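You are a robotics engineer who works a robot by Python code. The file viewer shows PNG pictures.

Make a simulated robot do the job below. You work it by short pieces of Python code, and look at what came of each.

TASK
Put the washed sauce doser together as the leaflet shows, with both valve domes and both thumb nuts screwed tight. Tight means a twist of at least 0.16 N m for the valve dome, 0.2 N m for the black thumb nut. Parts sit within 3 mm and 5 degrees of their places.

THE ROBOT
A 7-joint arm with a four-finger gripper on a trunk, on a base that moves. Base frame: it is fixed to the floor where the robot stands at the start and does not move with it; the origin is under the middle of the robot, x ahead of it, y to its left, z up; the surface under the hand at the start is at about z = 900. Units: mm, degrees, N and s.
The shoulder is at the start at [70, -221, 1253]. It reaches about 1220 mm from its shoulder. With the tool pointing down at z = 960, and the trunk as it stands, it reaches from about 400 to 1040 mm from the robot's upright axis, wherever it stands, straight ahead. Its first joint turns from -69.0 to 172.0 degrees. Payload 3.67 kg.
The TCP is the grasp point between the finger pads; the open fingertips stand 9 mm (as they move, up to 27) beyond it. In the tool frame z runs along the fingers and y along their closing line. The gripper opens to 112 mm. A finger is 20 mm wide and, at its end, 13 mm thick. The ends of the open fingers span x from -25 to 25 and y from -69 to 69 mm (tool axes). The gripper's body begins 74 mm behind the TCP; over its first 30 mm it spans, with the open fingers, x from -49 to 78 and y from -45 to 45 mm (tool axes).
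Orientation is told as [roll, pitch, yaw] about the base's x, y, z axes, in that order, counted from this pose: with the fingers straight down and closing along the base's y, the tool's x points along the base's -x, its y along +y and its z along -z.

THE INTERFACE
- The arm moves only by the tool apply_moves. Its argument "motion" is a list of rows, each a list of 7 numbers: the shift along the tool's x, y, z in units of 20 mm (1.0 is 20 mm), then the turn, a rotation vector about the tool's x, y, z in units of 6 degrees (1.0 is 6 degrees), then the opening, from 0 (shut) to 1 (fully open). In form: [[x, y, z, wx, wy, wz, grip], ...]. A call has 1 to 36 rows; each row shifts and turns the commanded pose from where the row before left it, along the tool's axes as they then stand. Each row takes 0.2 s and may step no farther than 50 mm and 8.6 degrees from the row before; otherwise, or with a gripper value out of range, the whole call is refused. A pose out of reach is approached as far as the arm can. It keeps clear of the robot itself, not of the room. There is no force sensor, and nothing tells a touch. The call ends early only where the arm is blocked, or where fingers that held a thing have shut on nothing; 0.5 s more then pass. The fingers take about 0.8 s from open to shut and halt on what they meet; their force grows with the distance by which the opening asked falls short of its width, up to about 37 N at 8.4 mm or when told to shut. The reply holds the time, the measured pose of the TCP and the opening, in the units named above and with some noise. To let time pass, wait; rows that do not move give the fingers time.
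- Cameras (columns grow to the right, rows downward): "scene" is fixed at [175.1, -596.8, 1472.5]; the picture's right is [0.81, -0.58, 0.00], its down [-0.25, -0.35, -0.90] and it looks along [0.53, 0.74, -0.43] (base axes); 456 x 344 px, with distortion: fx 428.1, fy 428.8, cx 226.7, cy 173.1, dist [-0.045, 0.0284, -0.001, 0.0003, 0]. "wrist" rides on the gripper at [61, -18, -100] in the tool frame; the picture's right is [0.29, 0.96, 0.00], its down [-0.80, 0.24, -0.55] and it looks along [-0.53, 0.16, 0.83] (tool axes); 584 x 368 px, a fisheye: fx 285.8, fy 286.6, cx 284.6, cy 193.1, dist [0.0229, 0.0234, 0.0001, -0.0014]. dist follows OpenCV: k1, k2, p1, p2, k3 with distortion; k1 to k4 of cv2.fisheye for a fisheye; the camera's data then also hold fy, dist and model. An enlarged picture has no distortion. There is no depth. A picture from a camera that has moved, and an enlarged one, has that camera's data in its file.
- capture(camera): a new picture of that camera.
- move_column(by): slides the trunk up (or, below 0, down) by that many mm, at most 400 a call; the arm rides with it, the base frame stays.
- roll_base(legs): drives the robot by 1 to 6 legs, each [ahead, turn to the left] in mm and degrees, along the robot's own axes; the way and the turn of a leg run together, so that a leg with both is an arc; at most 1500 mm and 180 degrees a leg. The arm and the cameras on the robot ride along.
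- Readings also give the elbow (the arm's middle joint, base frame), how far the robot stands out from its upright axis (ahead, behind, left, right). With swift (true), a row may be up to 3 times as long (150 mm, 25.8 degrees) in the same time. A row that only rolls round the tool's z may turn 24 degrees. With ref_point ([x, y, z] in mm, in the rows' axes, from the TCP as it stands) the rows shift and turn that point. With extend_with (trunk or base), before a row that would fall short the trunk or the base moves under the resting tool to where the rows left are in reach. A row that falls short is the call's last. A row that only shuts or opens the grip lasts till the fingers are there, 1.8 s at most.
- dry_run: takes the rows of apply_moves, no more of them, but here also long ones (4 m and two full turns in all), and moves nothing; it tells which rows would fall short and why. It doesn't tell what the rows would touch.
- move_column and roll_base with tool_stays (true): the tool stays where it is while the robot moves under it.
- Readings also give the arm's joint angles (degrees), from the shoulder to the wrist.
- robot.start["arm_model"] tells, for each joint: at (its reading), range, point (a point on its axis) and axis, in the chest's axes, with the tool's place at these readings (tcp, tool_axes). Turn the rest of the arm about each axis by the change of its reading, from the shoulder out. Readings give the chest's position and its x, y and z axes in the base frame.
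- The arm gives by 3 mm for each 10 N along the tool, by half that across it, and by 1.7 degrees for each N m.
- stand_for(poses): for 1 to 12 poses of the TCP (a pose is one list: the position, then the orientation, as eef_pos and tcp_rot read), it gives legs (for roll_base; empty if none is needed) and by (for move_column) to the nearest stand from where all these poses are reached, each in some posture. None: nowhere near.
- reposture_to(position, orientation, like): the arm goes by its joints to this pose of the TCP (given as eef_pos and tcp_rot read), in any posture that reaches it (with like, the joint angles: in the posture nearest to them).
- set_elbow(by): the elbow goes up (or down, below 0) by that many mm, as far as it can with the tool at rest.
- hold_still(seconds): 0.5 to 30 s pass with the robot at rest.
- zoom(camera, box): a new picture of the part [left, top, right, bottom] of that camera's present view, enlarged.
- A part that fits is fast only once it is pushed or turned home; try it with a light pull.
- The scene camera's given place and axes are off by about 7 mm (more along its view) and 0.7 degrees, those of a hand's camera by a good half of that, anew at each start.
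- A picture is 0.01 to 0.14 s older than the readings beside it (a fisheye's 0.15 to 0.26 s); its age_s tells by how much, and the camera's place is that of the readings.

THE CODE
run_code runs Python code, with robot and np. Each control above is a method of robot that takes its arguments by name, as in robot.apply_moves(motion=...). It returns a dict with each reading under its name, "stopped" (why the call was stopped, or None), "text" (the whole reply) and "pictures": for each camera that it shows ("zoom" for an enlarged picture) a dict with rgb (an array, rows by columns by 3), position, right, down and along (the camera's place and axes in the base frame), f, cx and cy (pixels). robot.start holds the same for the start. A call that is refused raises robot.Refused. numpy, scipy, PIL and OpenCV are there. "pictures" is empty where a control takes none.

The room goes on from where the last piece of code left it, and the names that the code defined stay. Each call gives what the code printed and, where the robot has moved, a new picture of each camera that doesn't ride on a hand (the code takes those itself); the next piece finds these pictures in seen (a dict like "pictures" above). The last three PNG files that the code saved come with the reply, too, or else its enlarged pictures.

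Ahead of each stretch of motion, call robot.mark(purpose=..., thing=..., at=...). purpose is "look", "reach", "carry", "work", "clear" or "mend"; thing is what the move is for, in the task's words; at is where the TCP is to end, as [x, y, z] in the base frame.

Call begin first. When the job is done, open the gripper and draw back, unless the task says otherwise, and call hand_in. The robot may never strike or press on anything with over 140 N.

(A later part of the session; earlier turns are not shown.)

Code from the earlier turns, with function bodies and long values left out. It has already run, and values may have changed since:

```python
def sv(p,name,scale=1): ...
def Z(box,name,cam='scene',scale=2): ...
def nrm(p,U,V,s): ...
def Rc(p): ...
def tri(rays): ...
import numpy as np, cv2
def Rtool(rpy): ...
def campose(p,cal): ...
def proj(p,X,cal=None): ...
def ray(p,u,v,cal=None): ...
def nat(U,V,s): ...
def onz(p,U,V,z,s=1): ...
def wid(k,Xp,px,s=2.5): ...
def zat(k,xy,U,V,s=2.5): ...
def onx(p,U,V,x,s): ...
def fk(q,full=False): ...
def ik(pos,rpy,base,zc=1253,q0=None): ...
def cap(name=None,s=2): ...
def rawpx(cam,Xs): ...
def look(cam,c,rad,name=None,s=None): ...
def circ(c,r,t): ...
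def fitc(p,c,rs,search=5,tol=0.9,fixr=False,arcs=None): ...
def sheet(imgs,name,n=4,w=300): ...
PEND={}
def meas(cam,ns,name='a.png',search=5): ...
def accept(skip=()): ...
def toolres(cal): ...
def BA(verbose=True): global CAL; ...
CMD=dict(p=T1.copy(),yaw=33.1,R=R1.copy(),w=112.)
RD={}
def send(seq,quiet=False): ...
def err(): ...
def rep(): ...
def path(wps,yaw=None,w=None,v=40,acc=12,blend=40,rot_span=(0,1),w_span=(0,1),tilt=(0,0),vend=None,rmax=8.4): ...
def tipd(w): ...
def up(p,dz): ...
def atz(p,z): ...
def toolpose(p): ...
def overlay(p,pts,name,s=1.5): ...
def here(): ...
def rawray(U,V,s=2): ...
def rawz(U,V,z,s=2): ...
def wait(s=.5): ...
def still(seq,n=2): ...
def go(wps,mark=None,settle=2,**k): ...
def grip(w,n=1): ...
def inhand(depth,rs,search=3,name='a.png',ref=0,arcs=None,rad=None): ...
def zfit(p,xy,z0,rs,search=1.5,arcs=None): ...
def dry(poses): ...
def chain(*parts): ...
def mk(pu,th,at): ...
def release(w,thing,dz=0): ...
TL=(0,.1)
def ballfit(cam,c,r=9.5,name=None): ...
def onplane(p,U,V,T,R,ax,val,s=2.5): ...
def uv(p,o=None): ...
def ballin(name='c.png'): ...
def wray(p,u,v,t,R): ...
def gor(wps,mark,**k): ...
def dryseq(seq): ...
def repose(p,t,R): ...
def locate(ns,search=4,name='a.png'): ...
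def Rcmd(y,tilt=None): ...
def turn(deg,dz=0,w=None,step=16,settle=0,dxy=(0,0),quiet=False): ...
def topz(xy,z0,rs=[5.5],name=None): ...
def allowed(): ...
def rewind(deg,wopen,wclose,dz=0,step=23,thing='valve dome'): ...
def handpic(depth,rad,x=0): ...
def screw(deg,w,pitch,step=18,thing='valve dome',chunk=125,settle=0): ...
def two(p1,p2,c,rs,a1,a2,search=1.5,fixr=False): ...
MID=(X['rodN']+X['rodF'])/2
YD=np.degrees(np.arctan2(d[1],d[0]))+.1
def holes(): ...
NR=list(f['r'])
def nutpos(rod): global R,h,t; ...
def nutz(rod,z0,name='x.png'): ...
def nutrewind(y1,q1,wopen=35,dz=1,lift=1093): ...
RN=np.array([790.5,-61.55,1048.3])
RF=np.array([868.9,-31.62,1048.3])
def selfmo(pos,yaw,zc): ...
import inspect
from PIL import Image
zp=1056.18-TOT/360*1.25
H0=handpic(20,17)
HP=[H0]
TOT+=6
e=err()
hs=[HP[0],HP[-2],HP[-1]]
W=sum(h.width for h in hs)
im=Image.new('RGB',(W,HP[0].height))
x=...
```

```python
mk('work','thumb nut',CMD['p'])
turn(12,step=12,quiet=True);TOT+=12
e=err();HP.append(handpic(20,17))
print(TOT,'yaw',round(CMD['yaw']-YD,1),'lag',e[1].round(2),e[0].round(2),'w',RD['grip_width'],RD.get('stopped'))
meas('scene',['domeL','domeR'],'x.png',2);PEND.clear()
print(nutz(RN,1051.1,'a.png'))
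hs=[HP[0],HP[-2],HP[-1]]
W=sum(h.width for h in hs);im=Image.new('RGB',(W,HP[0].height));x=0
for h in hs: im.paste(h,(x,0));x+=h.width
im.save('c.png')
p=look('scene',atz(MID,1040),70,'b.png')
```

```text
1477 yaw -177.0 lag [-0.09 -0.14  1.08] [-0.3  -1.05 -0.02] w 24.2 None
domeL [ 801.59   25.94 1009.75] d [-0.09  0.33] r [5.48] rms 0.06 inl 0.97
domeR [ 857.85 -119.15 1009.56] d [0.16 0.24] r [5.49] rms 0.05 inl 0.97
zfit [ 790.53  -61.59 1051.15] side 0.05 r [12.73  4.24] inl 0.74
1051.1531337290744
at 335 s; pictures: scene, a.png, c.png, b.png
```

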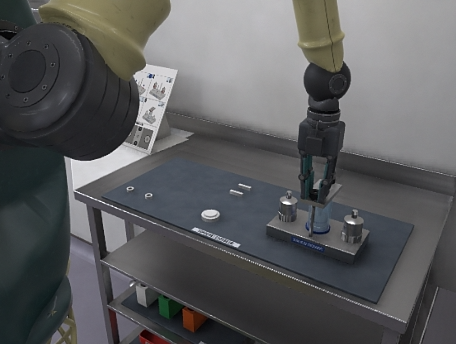

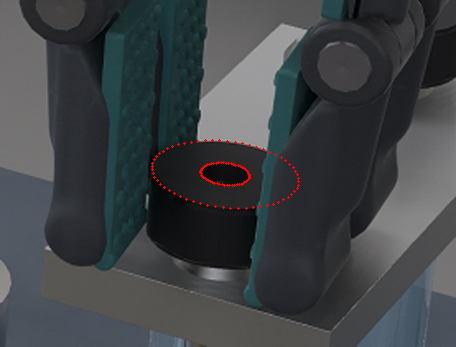

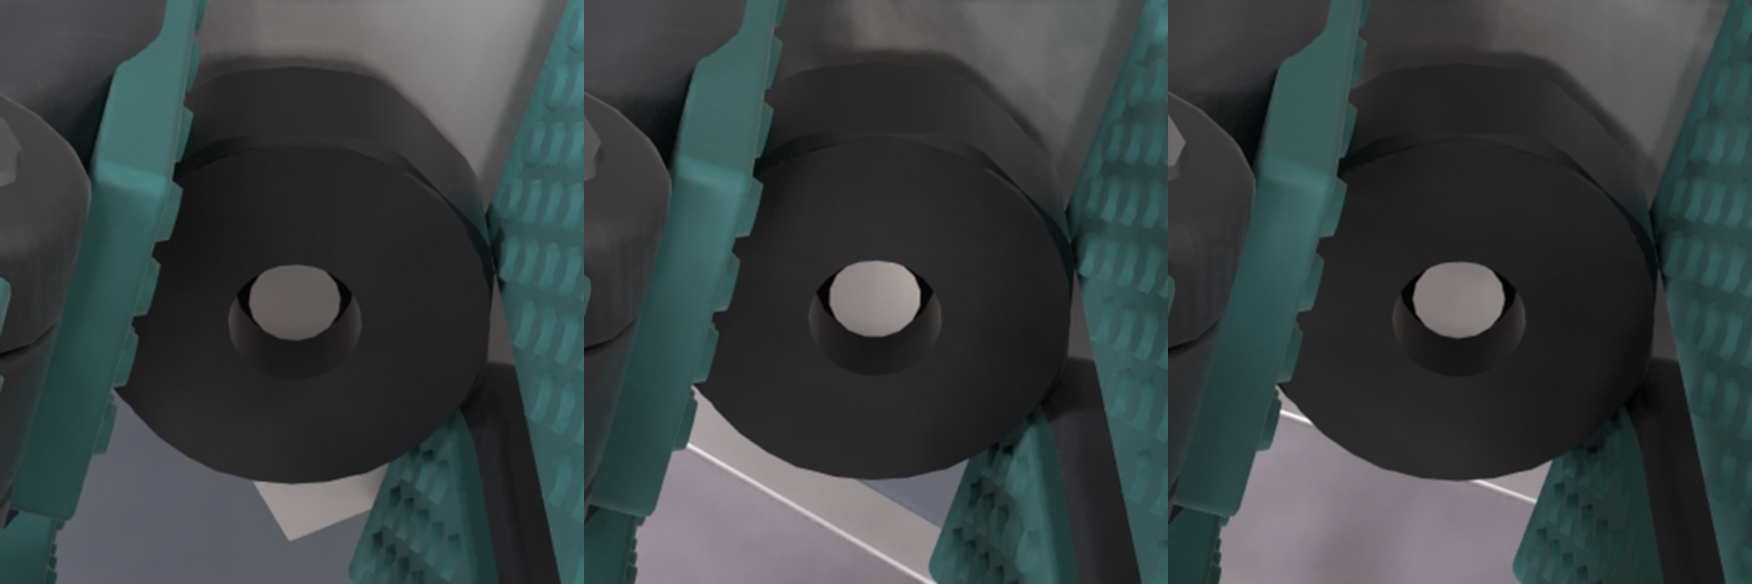

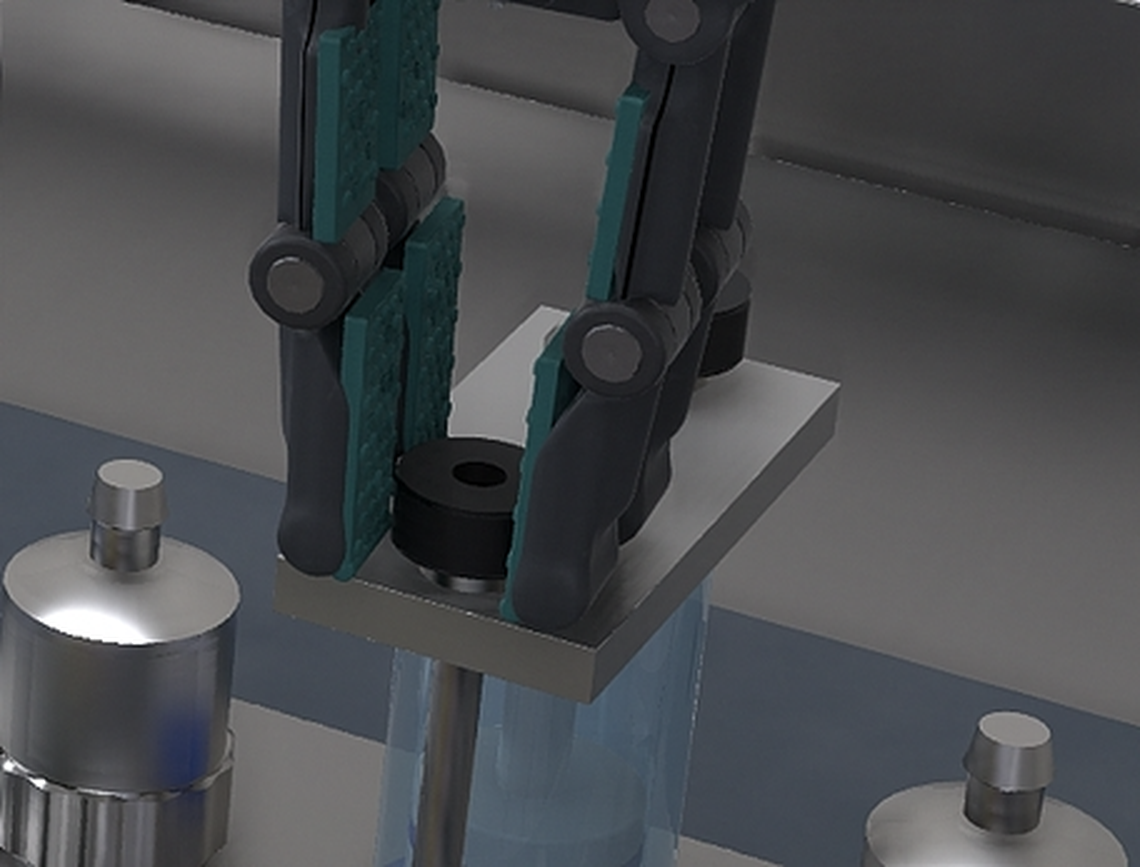

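```python
release(35,'thumb nut')
print('free lag',err()[1].round(2))
CF=np.array([868.95,-29.7,0.])
q0=CMD['p'].copy();q1=atz(CF,1051.2+16.8)
wps=[atz(q0,1100),atz(q1,1100),q1]
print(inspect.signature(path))
sq=path(wps,yaw=YD-155,w=35,tilt=TL,blend=14,rot_span=(0.25,0.75))
for s in sq: print(s[0].round(1),round(s[3]-YD,1),s[2])
print(dryseq(sq+[(q1,Rcmd(YD-155-a),16,YD-155-a) for a in (20,40,60)]))
```

```text
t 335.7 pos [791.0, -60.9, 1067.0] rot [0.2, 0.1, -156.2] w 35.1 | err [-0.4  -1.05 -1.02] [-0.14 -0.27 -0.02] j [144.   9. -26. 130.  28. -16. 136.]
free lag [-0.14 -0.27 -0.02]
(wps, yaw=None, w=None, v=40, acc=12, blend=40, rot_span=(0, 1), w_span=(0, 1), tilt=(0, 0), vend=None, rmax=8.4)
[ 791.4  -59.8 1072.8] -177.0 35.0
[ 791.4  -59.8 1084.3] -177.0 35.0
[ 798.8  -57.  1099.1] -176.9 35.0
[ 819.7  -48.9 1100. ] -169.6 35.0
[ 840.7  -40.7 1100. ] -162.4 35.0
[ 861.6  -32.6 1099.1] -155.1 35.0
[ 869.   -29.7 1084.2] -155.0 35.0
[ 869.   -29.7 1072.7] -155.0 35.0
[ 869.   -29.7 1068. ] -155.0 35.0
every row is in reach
at 336 s; pictures: scene
```

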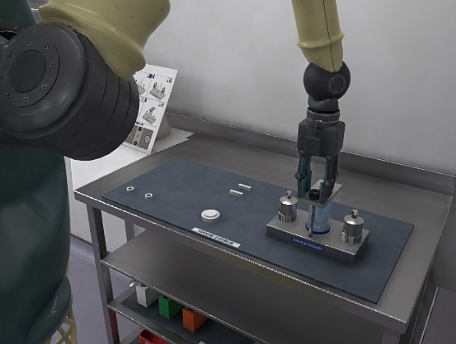

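```python
go(wps,('reach','thumb nut'),yaw=YD-155,w=35,tilt=TL,blend=14,rot_span=(0.25,0.75),settle=1)
print(allowed())
print(nutz(RF,1051.2,'a.png'),nutz(RN,1051.2,'x.png'))
print(inhand(17,NR,name='c.png',rad=18))
p=look('scene',atz(MID,1040),70,'b.png')
nutz(RF,1051.2,'a.png')
```

```text
t 337.9 pos [869.0, -30.9, 1068.3] rot [0.1, 0.0, -134.1] w 35.1 | err [ 0.05 -1.2   0.3 ] [-0.07 -0.17  0.08] j [141.  10. -23. 118.  17. -23. 127.]
[90.0, -360.0]
zfit [ 868.81  -31.51 1051.2 ] side 0.14 r [12.74  4.23] inl 0.95
zfit [ 790.53  -61.59 1051.15] side 0.05 r [12.71  4.24] inl 0.85
1051.2036668974174 1051.1465008158202
in hand: at given depth [ 0.55  0.58 17.  ] r [12.72  4.33] inl 0.47 | by size [ 0.59  0.56 16.92]
[ 0.59  0.56 16.92]
zfit [ 868.81  -31.51 1051.21] side 0.14 r [12.75  4.23] inl 0.95
at 338 s; pictures: scene, c.png, b.png, a.png
```

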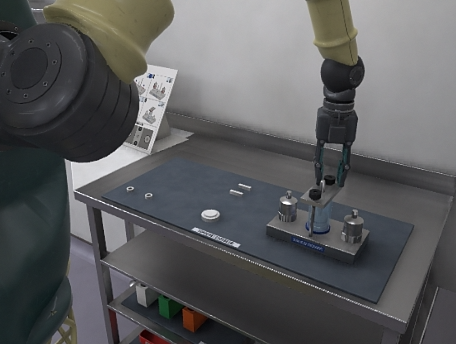

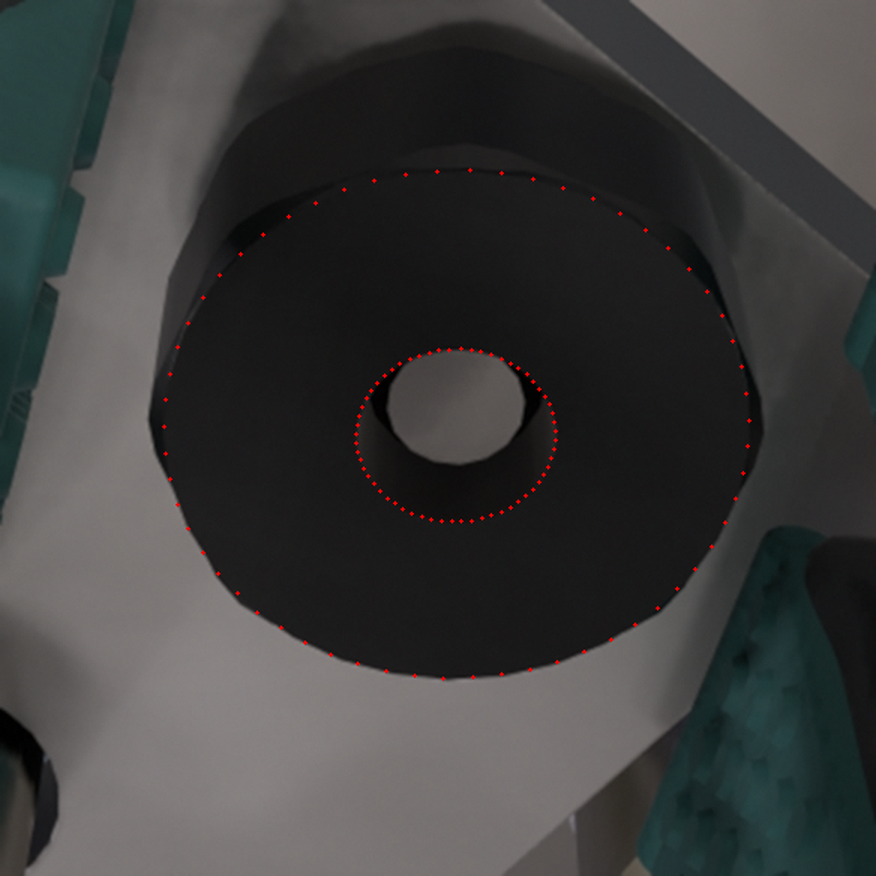

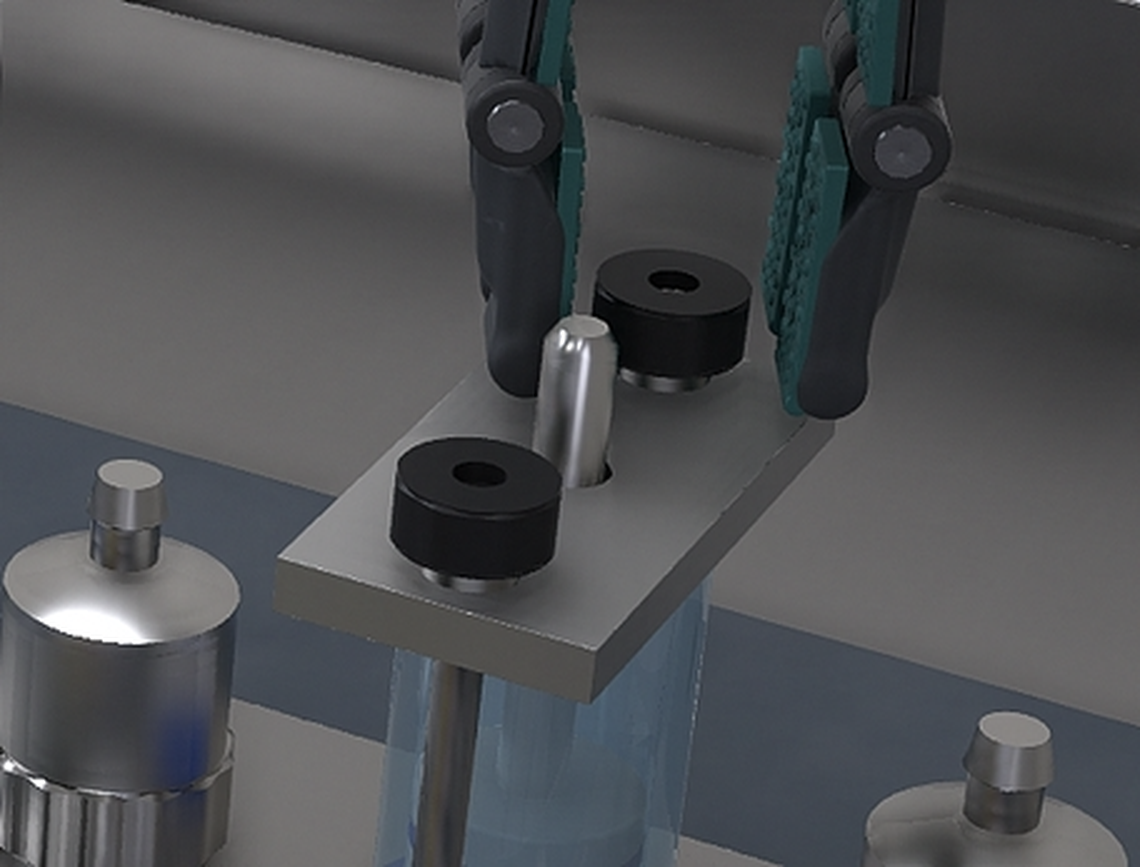

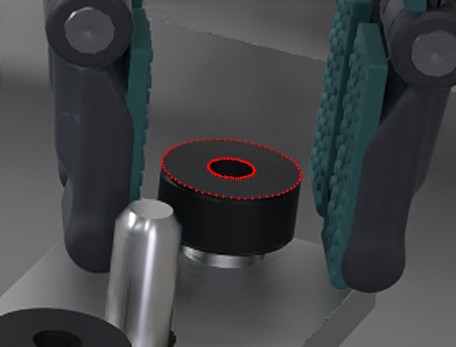

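```python
d=CMD['R']@np.array([0.4,0.55,0]);q=CMD['p']+[d[0],d[1],0]
mk('work','thumb nut',q)
send([(q,CMD['R'],16,CMD['yaw'])]*3)
HP=[handpic(20,17)];T2=0
for i in range(4):
    turn(10,step=12,quiet=True);T2+=10
    e=err();HP.append(handpic(20,17))
    print(T2,'yaw',round(CMD['yaw']-YD,1),'lag',e[1].round(2),e[0].round(2),'w',RD['grip_width'],RD.get('stopped'))
    meas('scene',['domeL','domeR'],'x.png',2);PEND.clear()
    print(nutz(RF,1051.1,'a.png'))
    if e[1][2]>0.7: break
hs=[HP[0],HP[-2],HP[-1]]
W=sum(h.width for h in hs);im=Image.new('RGB',(W,HP[0].height));x=0
for h in hs: im.paste(h,(x,0));x+=h.width
im.save('c.png')
p=look('scene',atz(MID,1040),70,'b.png')
```

```text
t 339.1 pos [869.4, -31.3, 1068.1] rot [0.0, 0.0, -134.2] w 24.5 | err [-0.22 -1.5   0.1 ] [-0.   -0.1  -0.02] j [141.  11. -23. 118.  17. -23. 127.]
10 yaw -165.0 lag [0.1  0.1  0.78] [-0.32 -1.5   0.1 ] w 24.5 None
domeL [ 801.6    25.96 1009.75] d [-0.08  0.35] r [5.48] rms 0.07 inl 0.97
domeR [ 857.88 -119.13 1009.56] d [0.19 0.27] r [5.5] rms 0.05 inl 0.97
zfit [ 868.8   -31.5  1051.21] side 0.16 r [12.71  4.24] inl 0.88
1051.212392890133
at 340 s; pictures: scene, a.png, c.png, b.png
```

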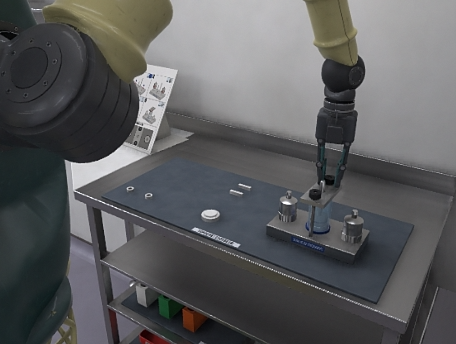

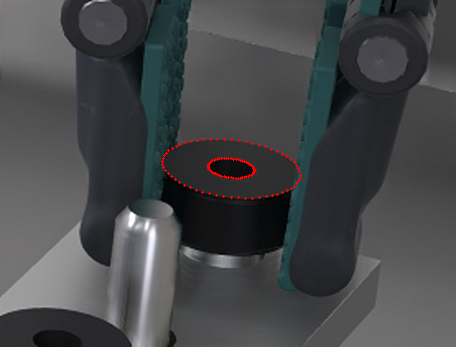

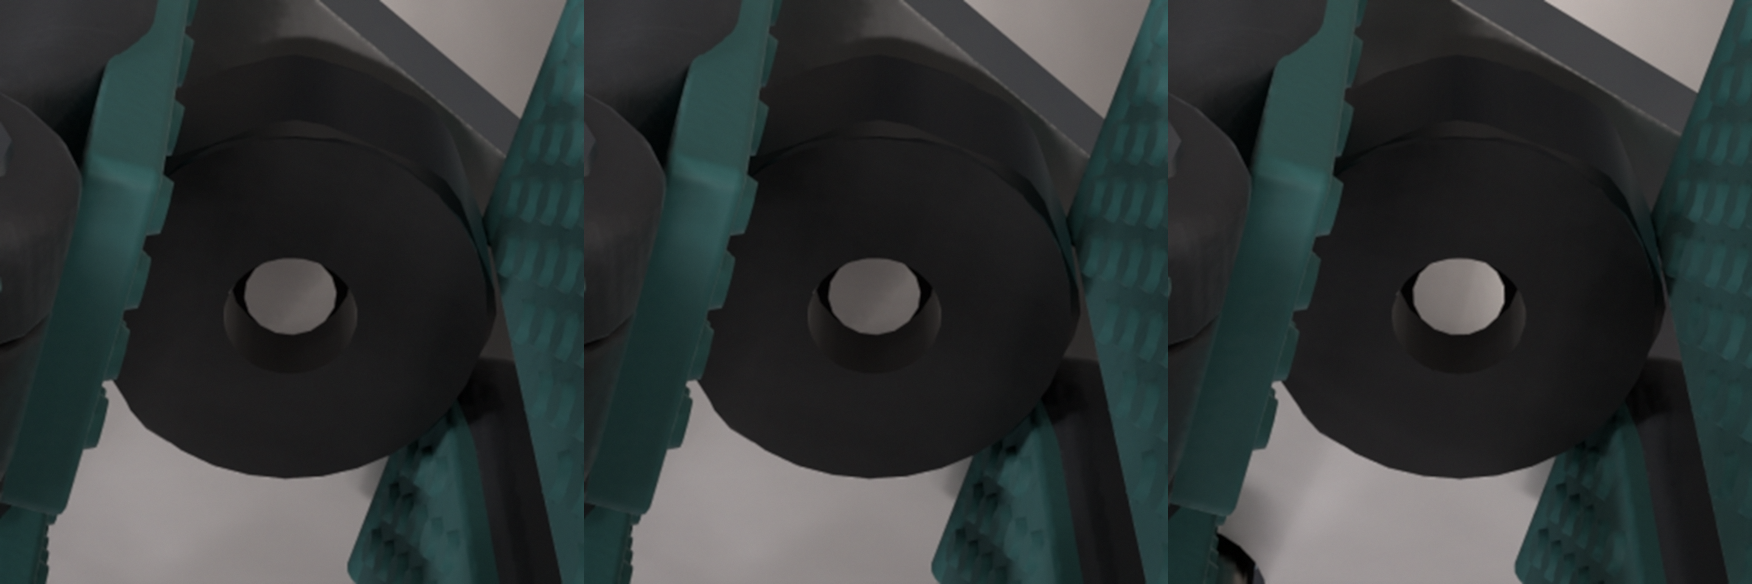

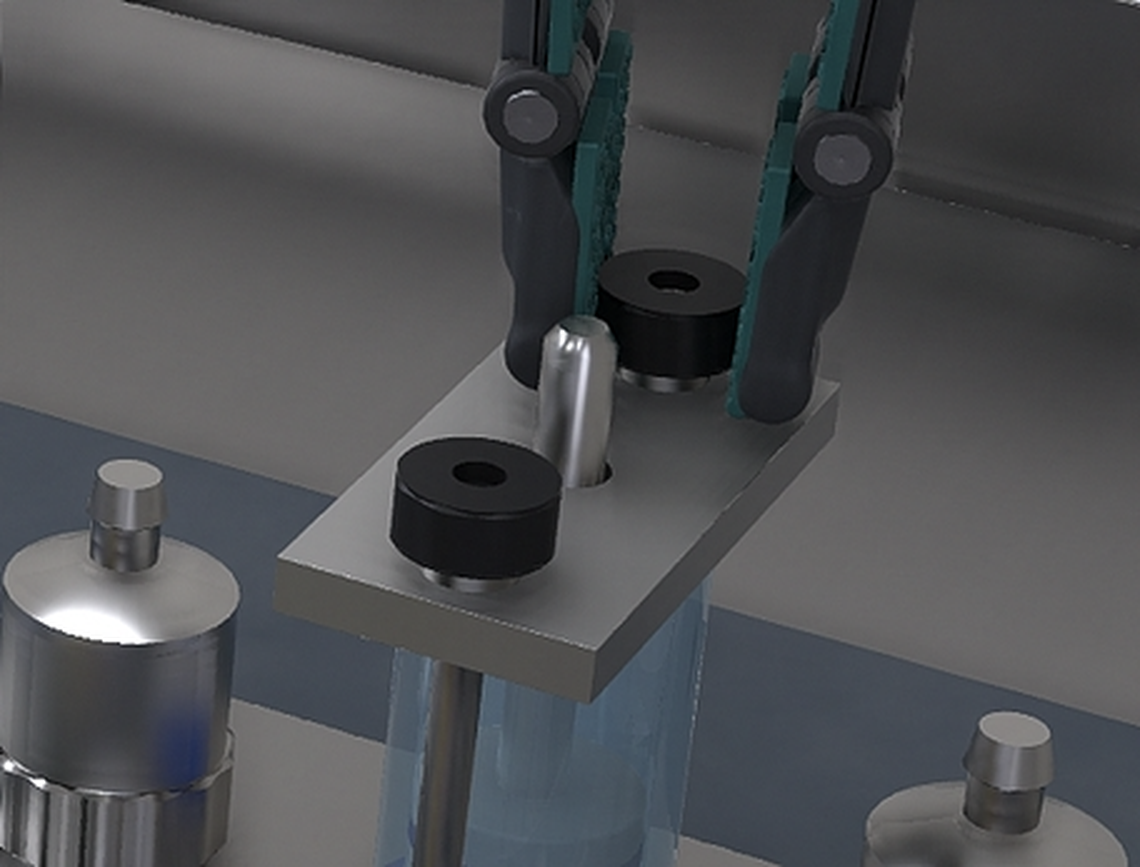

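```python
mk('work','thumb nut',CMD['p'])
turn(12,step=12,quiet=True);T2+=12
e=err();HP.append(handpic(20,17))
print(T2,'yaw',round(CMD['yaw']-YD,1),'lag',e[1].round(2),e[0].round(2),'w',RD['grip_width'],RD.get('stopped'))
meas('scene',['domeL','domeR'],'x.png',2);PEND.clear()
print(nutz(RN,1051.1,'x.png'),nutz(RF,1051.1,'a.png'))
hs=[HP[0],HP[-2],HP[-1]]
W=sum(h.width for h in hs);im=Image.new('RGB',(W,HP[0].height));x=0
for h in hs: im.paste(h,(x,0));x+=h.width
im.save('c.png')
p=look('scene',atz(MID,1040),70,'b.png')
```

```text
22 yaw -177.0 lag [0.05 0.03 0.88] [-0.62 -1.4   0.1 ] w 24.5 None
domeL [ 801.6    25.96 1009.75] d [-0.08  0.35] r [5.48] rms 0.07 inl 0.97
domeR [ 857.88 -119.12 1009.56] d [0.19 0.27] r [5.5] rms 0.05 inl 0.97
zfit [ 790.54  -61.59 1051.18] side 0.06 r [12.72  4.24] inl 0.84
zfit [ 868.8   -31.5  1051.21] side 0.15 r [12.75  4.22] inl 0.75
1051.183887490235 1051.2051768062186
at 341 s; pictures: scene, a.png, c.png, b.png
```

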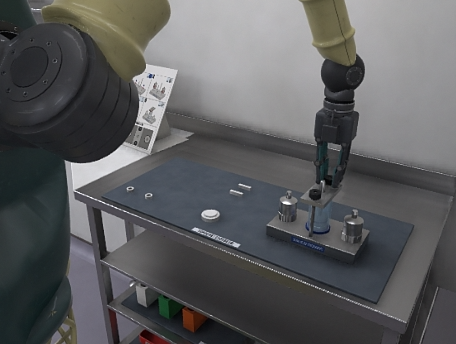

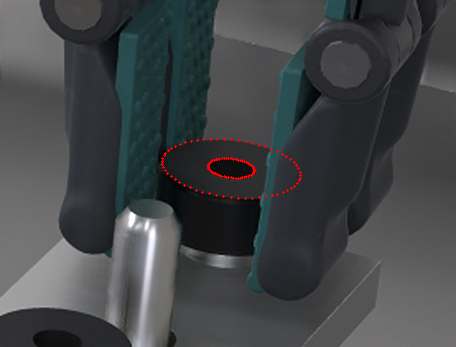

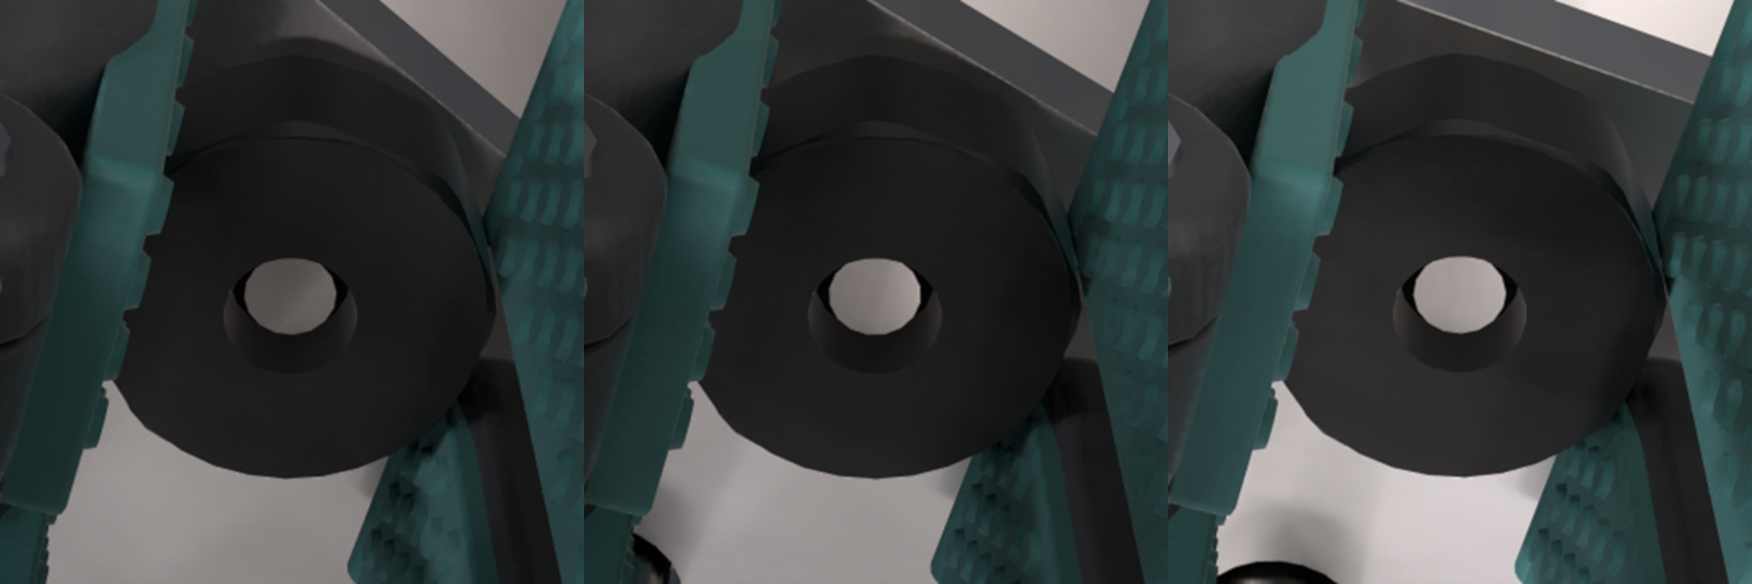

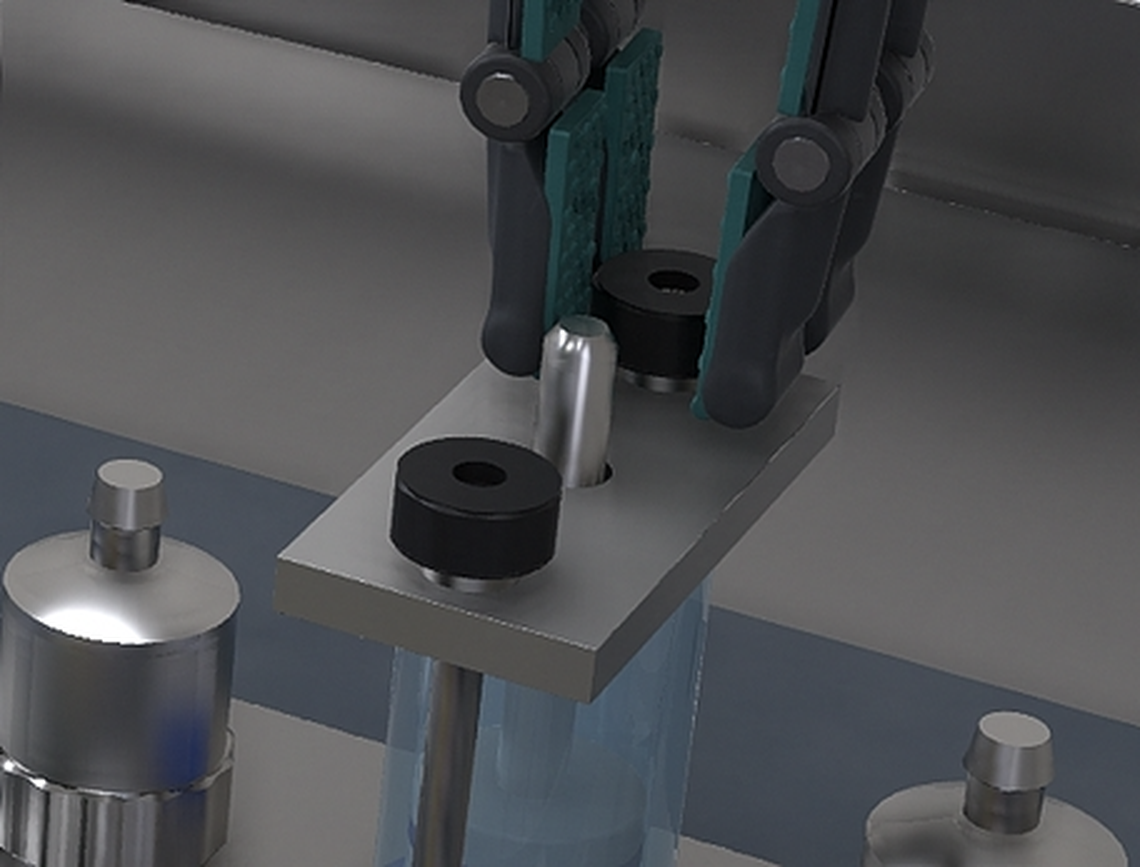

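```python
r=robot.zoom(camera='scene',box=[115,62,195,152])
Image.fromarray(r['pictures']['zoom']['rgb']).resize((900,int(900*r['pictures']['zoom']['rgb'].shape[0]/r['pictures']['zoom']['rgb'].shape[1])),Image.LANCZOS).save('a.png')
print(r['text'][:600])
r=robot.zoom(camera='scene',box=[120,105,172,150])
Image.fromarray(r['pictures']['zoom']['rgb']).resize((900,int(900*r['pictures']['zoom']['rgb'].shape[0]/r['pictures']['zoom']['rgb'].shape[1])),Image.LANCZOS).save('b.png')
import os,glob
print(sorted(glob.glob('*.png')))
```

```text
3.84 times; it has an f, cx and cy of its own
['a.png', 'b.png', 'c.png', 'x.png']
at 341 s; pictures: a.png, b.png
```

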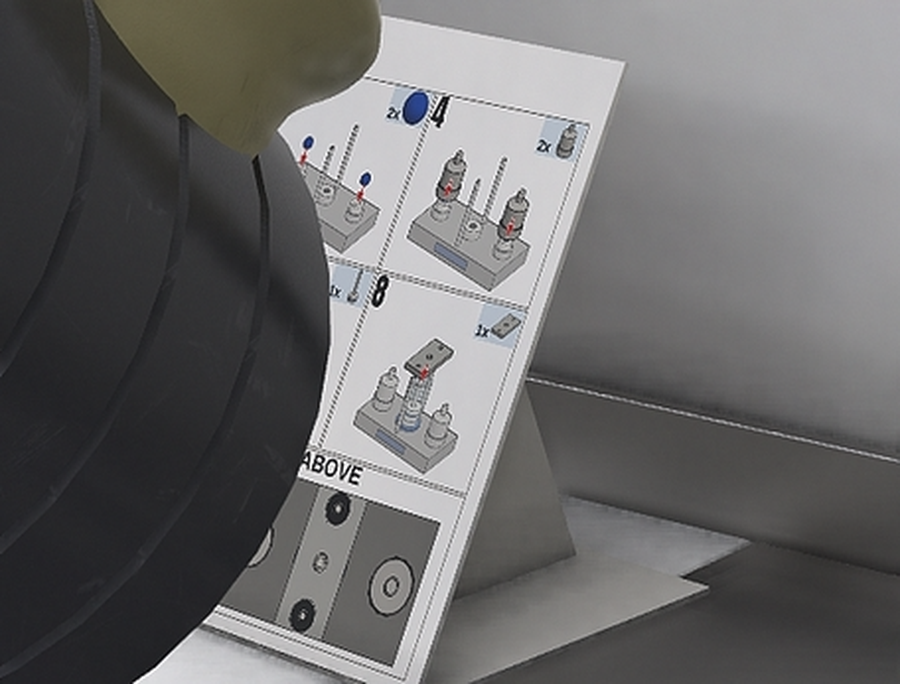

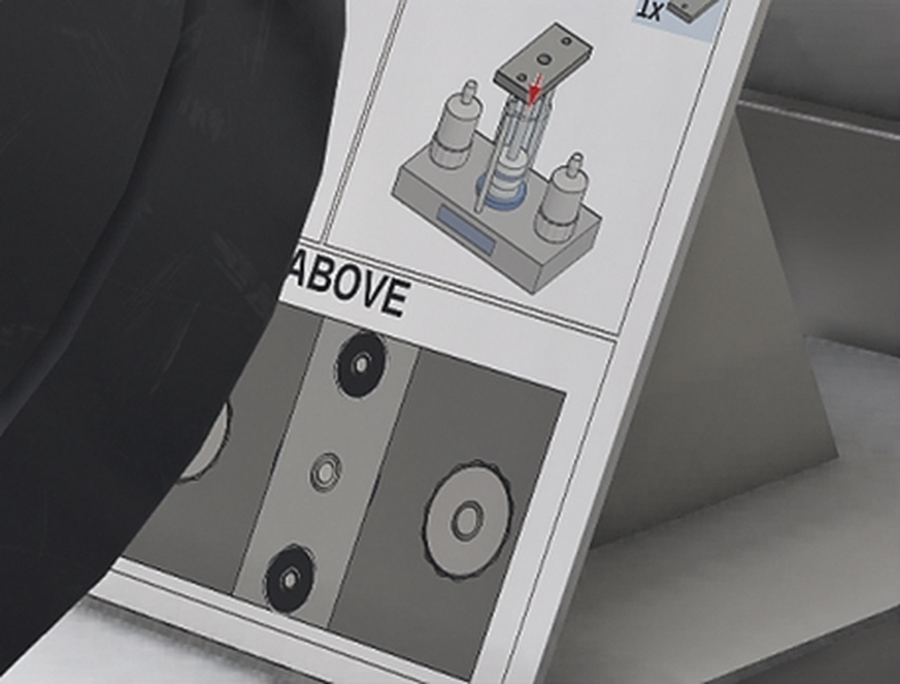

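```python
mk('work','thumb nut',CMD['p'])
turn(12,step=12,quiet=True,settle=1);T2+=12
e=err();HP.append(handpic(20,17))
print(T2,'yaw',round(CMD['yaw']-YD,1),'lag',e[1].round(2),e[0].round(2),'w',RD['grip_width'],RD.get('stopped'))
meas('scene',['domeL','domeR'],'x.png',2);PEND.clear()
print(nutz(RN,1051.1,'x.png'),nutz(RF,1051.1,'a.png'))
hs=[HP[0],HP[-2],HP[-1]]
W=sum(h.width for h in hs);im=Image.new('RGB',(W,HP[0].height));x=0
for h in hs: im.paste(h,(x,0));x+=h.width
im.save('c.png')
p=look('scene',atz(MID,1040),70,'b.png')
```

```text
34 yaw -189.0 lag [0.18 0.04 0.78] [ 0.88 -1.5  -1.1 ] w 24.5 None
domeL [ 801.61   25.96 1009.75] d [-0.07  0.36] r [5.48] rms 0.07 inl 0.97
domeR [ 857.87 -119.13 1009.56] d [0.19 0.27] r [5.5] rms 0.05 inl 0.97
zfit [ 790.54  -61.6  1051.19] side 0.07 r [12.72  4.25] inl 0.82
zfit [ 868.79  -31.49 1051.19] side 0.17 r [12.73  4.22] inl 0.45
1051.1874720221044 1051.1856717052124
at 342 s; pictures: scene, a.png, c.png, b.png
```

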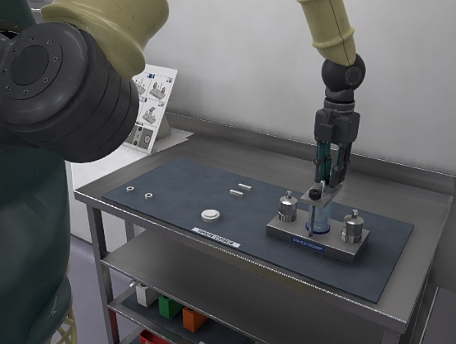

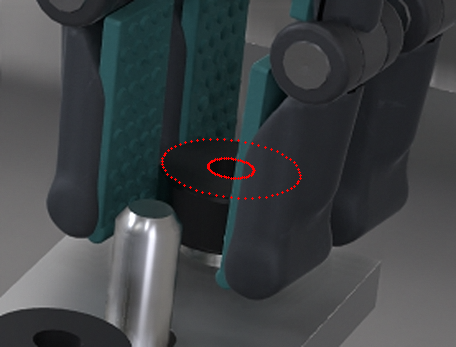

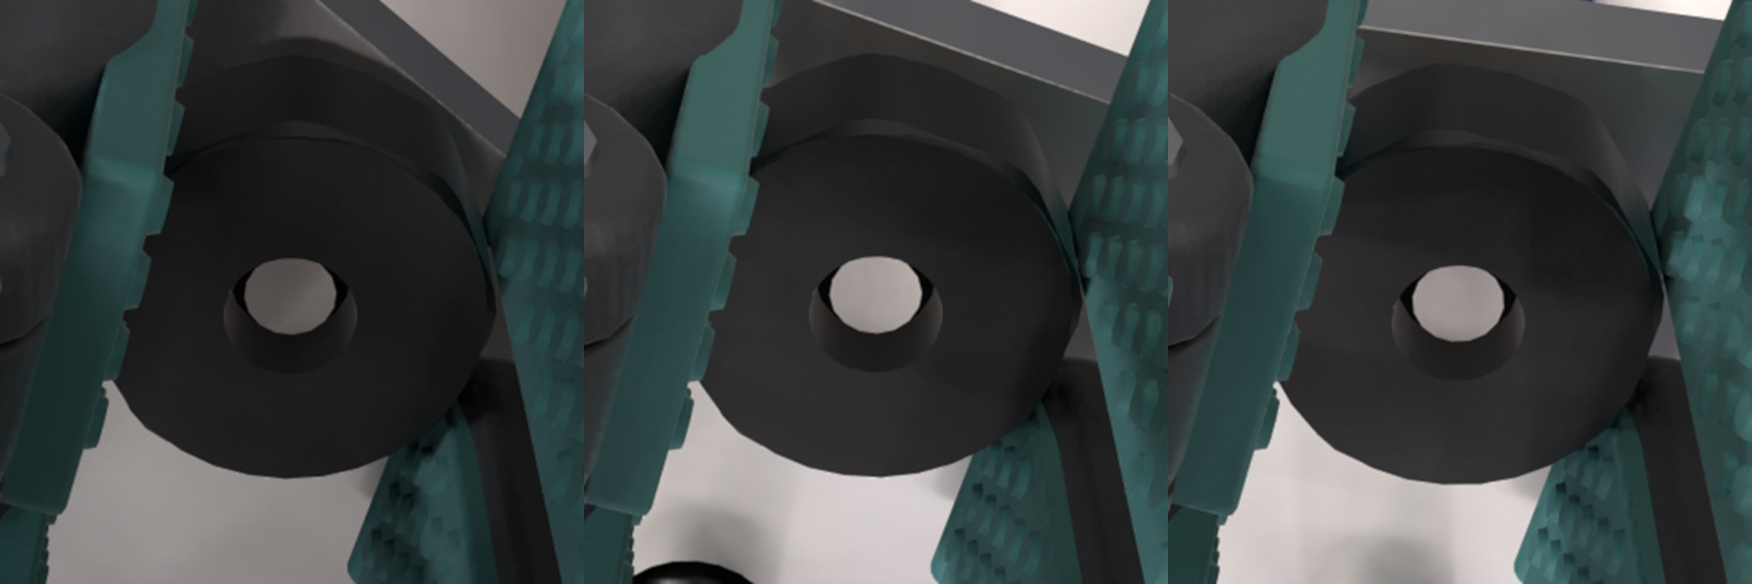

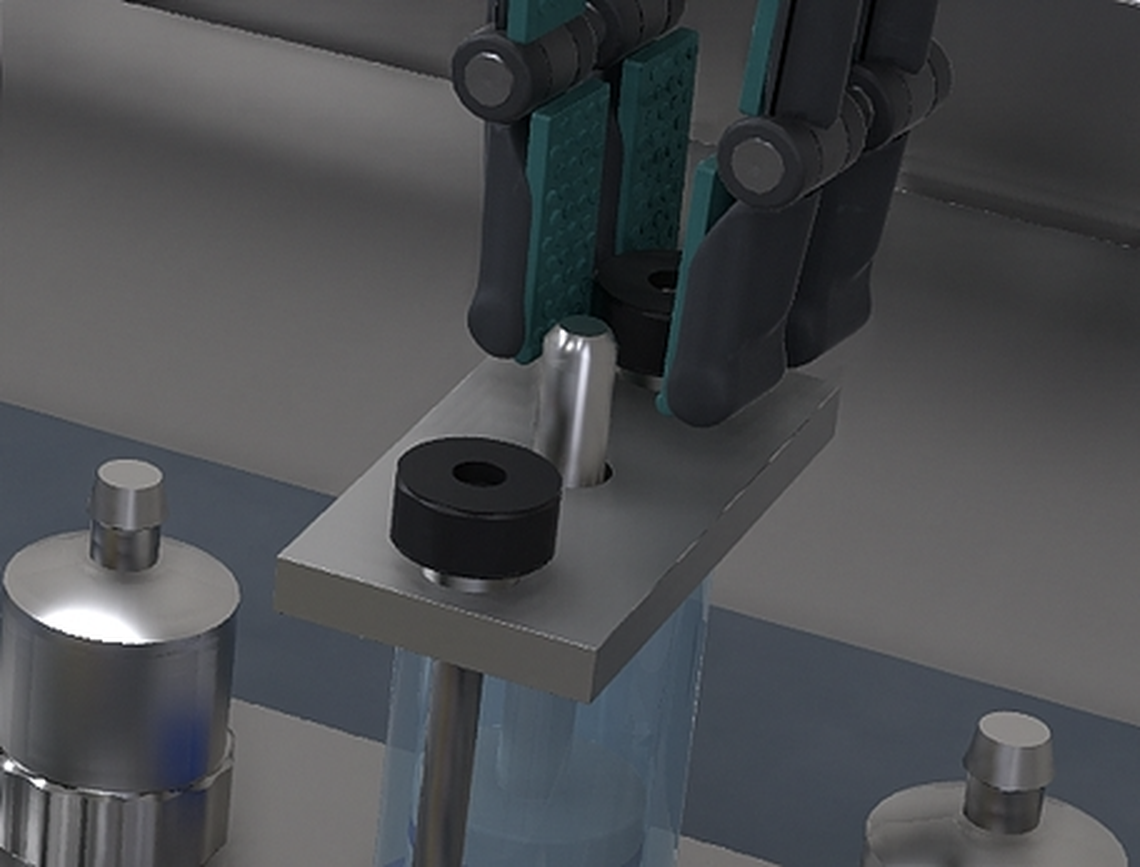

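```python
release(40,'thumb nut')
print('free lag',err()[1].round(2))
q0=CMD['p'].copy()
wps=[atz(q0,1150),np.array([770,-65,1220.])]
sq=path(wps,yaw=YD-180,w=80,tilt=TL,blend=40,rot_span=(0.3,1),w_span=(0.25,1))
print(dryseq(sq))
for s in sq: print(s[0].round(1),round(s[3]-YD,1),round(s[2],1))
go(wps,('clear','sauce doser'),yaw=YD-180,w=80,tilt=TL,blend=40,rot_span=(0.3,1),w_span=(0.25,1),settle=1)
p=look('scene',atz(MID,985),115,'b.png')
r=robot.capture(camera='wrist')
Image.fromarray(r['pictures']['wrist']['rgb']).resize((1168,736)).save('c.png')
p=look('wrist',atz(MID,1000),110,'a.png')
```

```text
t 342.3 pos [869.5, -30.5, 1068.0] rot [-0.2, -0.1, -167.9] w 40.5 | err [-0.12 -0.7   0.  ] [0.18 0.04 0.28] j [139.   6. -26. 118.  33. -26. 147.]
free lag [0.18 0.04 0.28]
every row is in reach
[ 869.6  -29.8 1075. ] -189.0 40.0
[ 869.6  -29.8 1092.1] -189.0 40.0
[ 869.1  -30.  1119.1] -189.0 40.1
[ 859.   -33.6 1150.4] -187.5 48.9
[ 836.4  -41.5 1173.3] -185.4 57.7
[ 810.2  -50.8 1191.8] -183.2 66.5
[ 788.9  -58.3 1206.7] -181.5 73.7
[ 775.5  -63.1 1216.1] -180.4 78.2
[ 770.  -65. 1220.] -180.0 80.0
t 344.8 pos [770.4, -66.5, 1218.4] rot [0.0, 0.2, -159.3] w 80.6 | err [ 0.4 -1.5 -1.6] [ 0.07 -0.29 -0.12] j [159.  -2. -33. 132.  24. -34. 142.]
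at 345 s; pictures: scene, b.png, c.png, a.png
```

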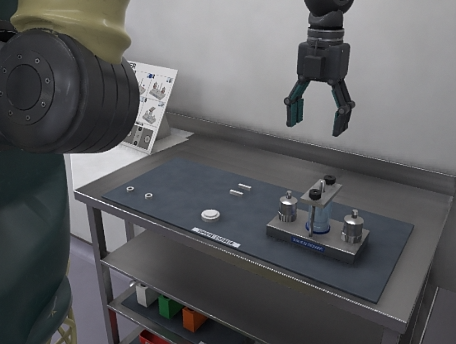

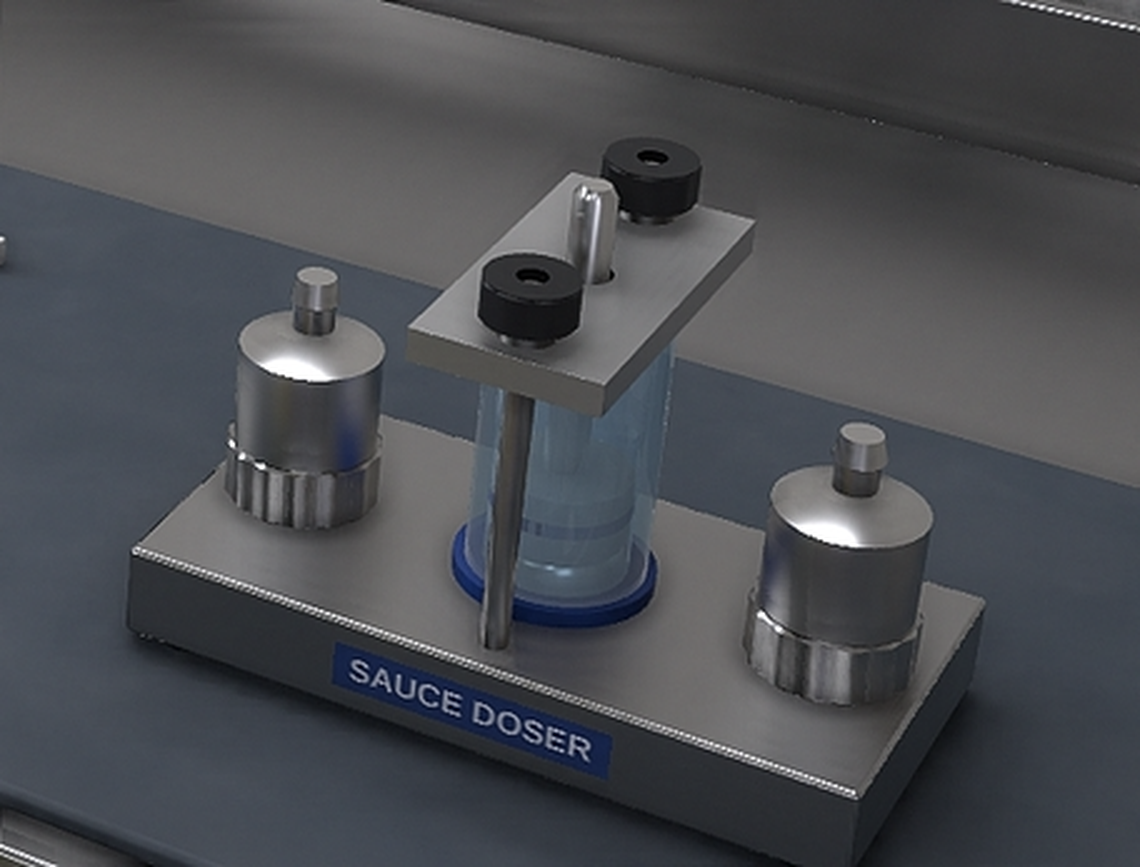

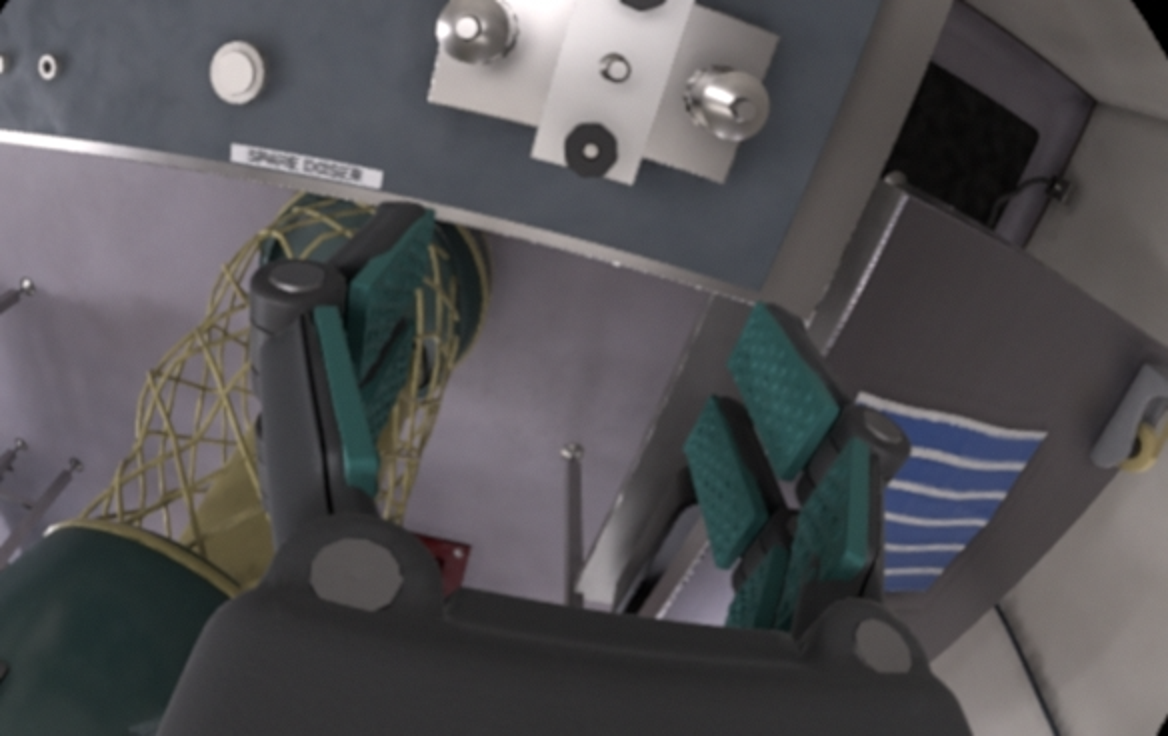

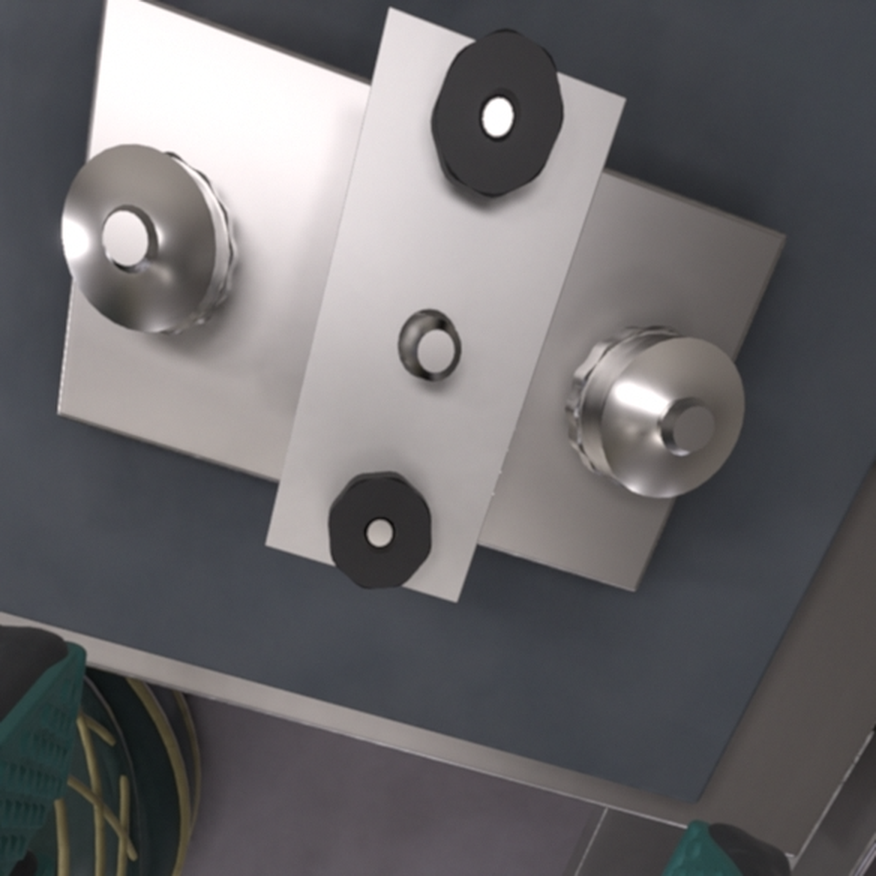

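```python
print('nuts',nutz(RN,1051.2,'x.png'),nutz(RF,1051.2,'x.png'))
meas('scene',['ptop','domeL','domeR'],'a.png',2);PEND.clear()
print('MID',MID)
p=look('scene',atz(MID,955),42,'b.png')
r=robot.zoom(camera='scene',box=[70,110,440,344])
rgb=r['pictures']['zoom']['rgb'];Image.fromarray(rgb).resize((rgb.shape[1]*5//2,rgb.shape[0]*5//2),Image.LANCZOS).save('c.png')
```

```text
zfit [ 790.55  -61.6  1051.19] side 0.07 r [12.7   4.24] inl 0.90
zfit [ 868.8   -31.49 1051.21] side 0.16 r [12.7   4.22] inl 0.93
nuts 1051.1899314936918 1051.206774078252
ptop [ 828.67  -47.01 1060.5 ] d [-0.05  0.14] r [3.96] rms 0.08 inl 0.63
domeL [ 801.6    25.96 1009.75] d [-0.08  0.35] r [5.48] rms 0.07 inl 0.97
domeR [ 857.88 -119.13 1009.56] d [0.19 0.27] r [5.5] rms 0.05 inl 0.97
MID [ 829.72  -46.55 1048.3 ]
at 345 s; pictures: a.png, b.png, c.png
```

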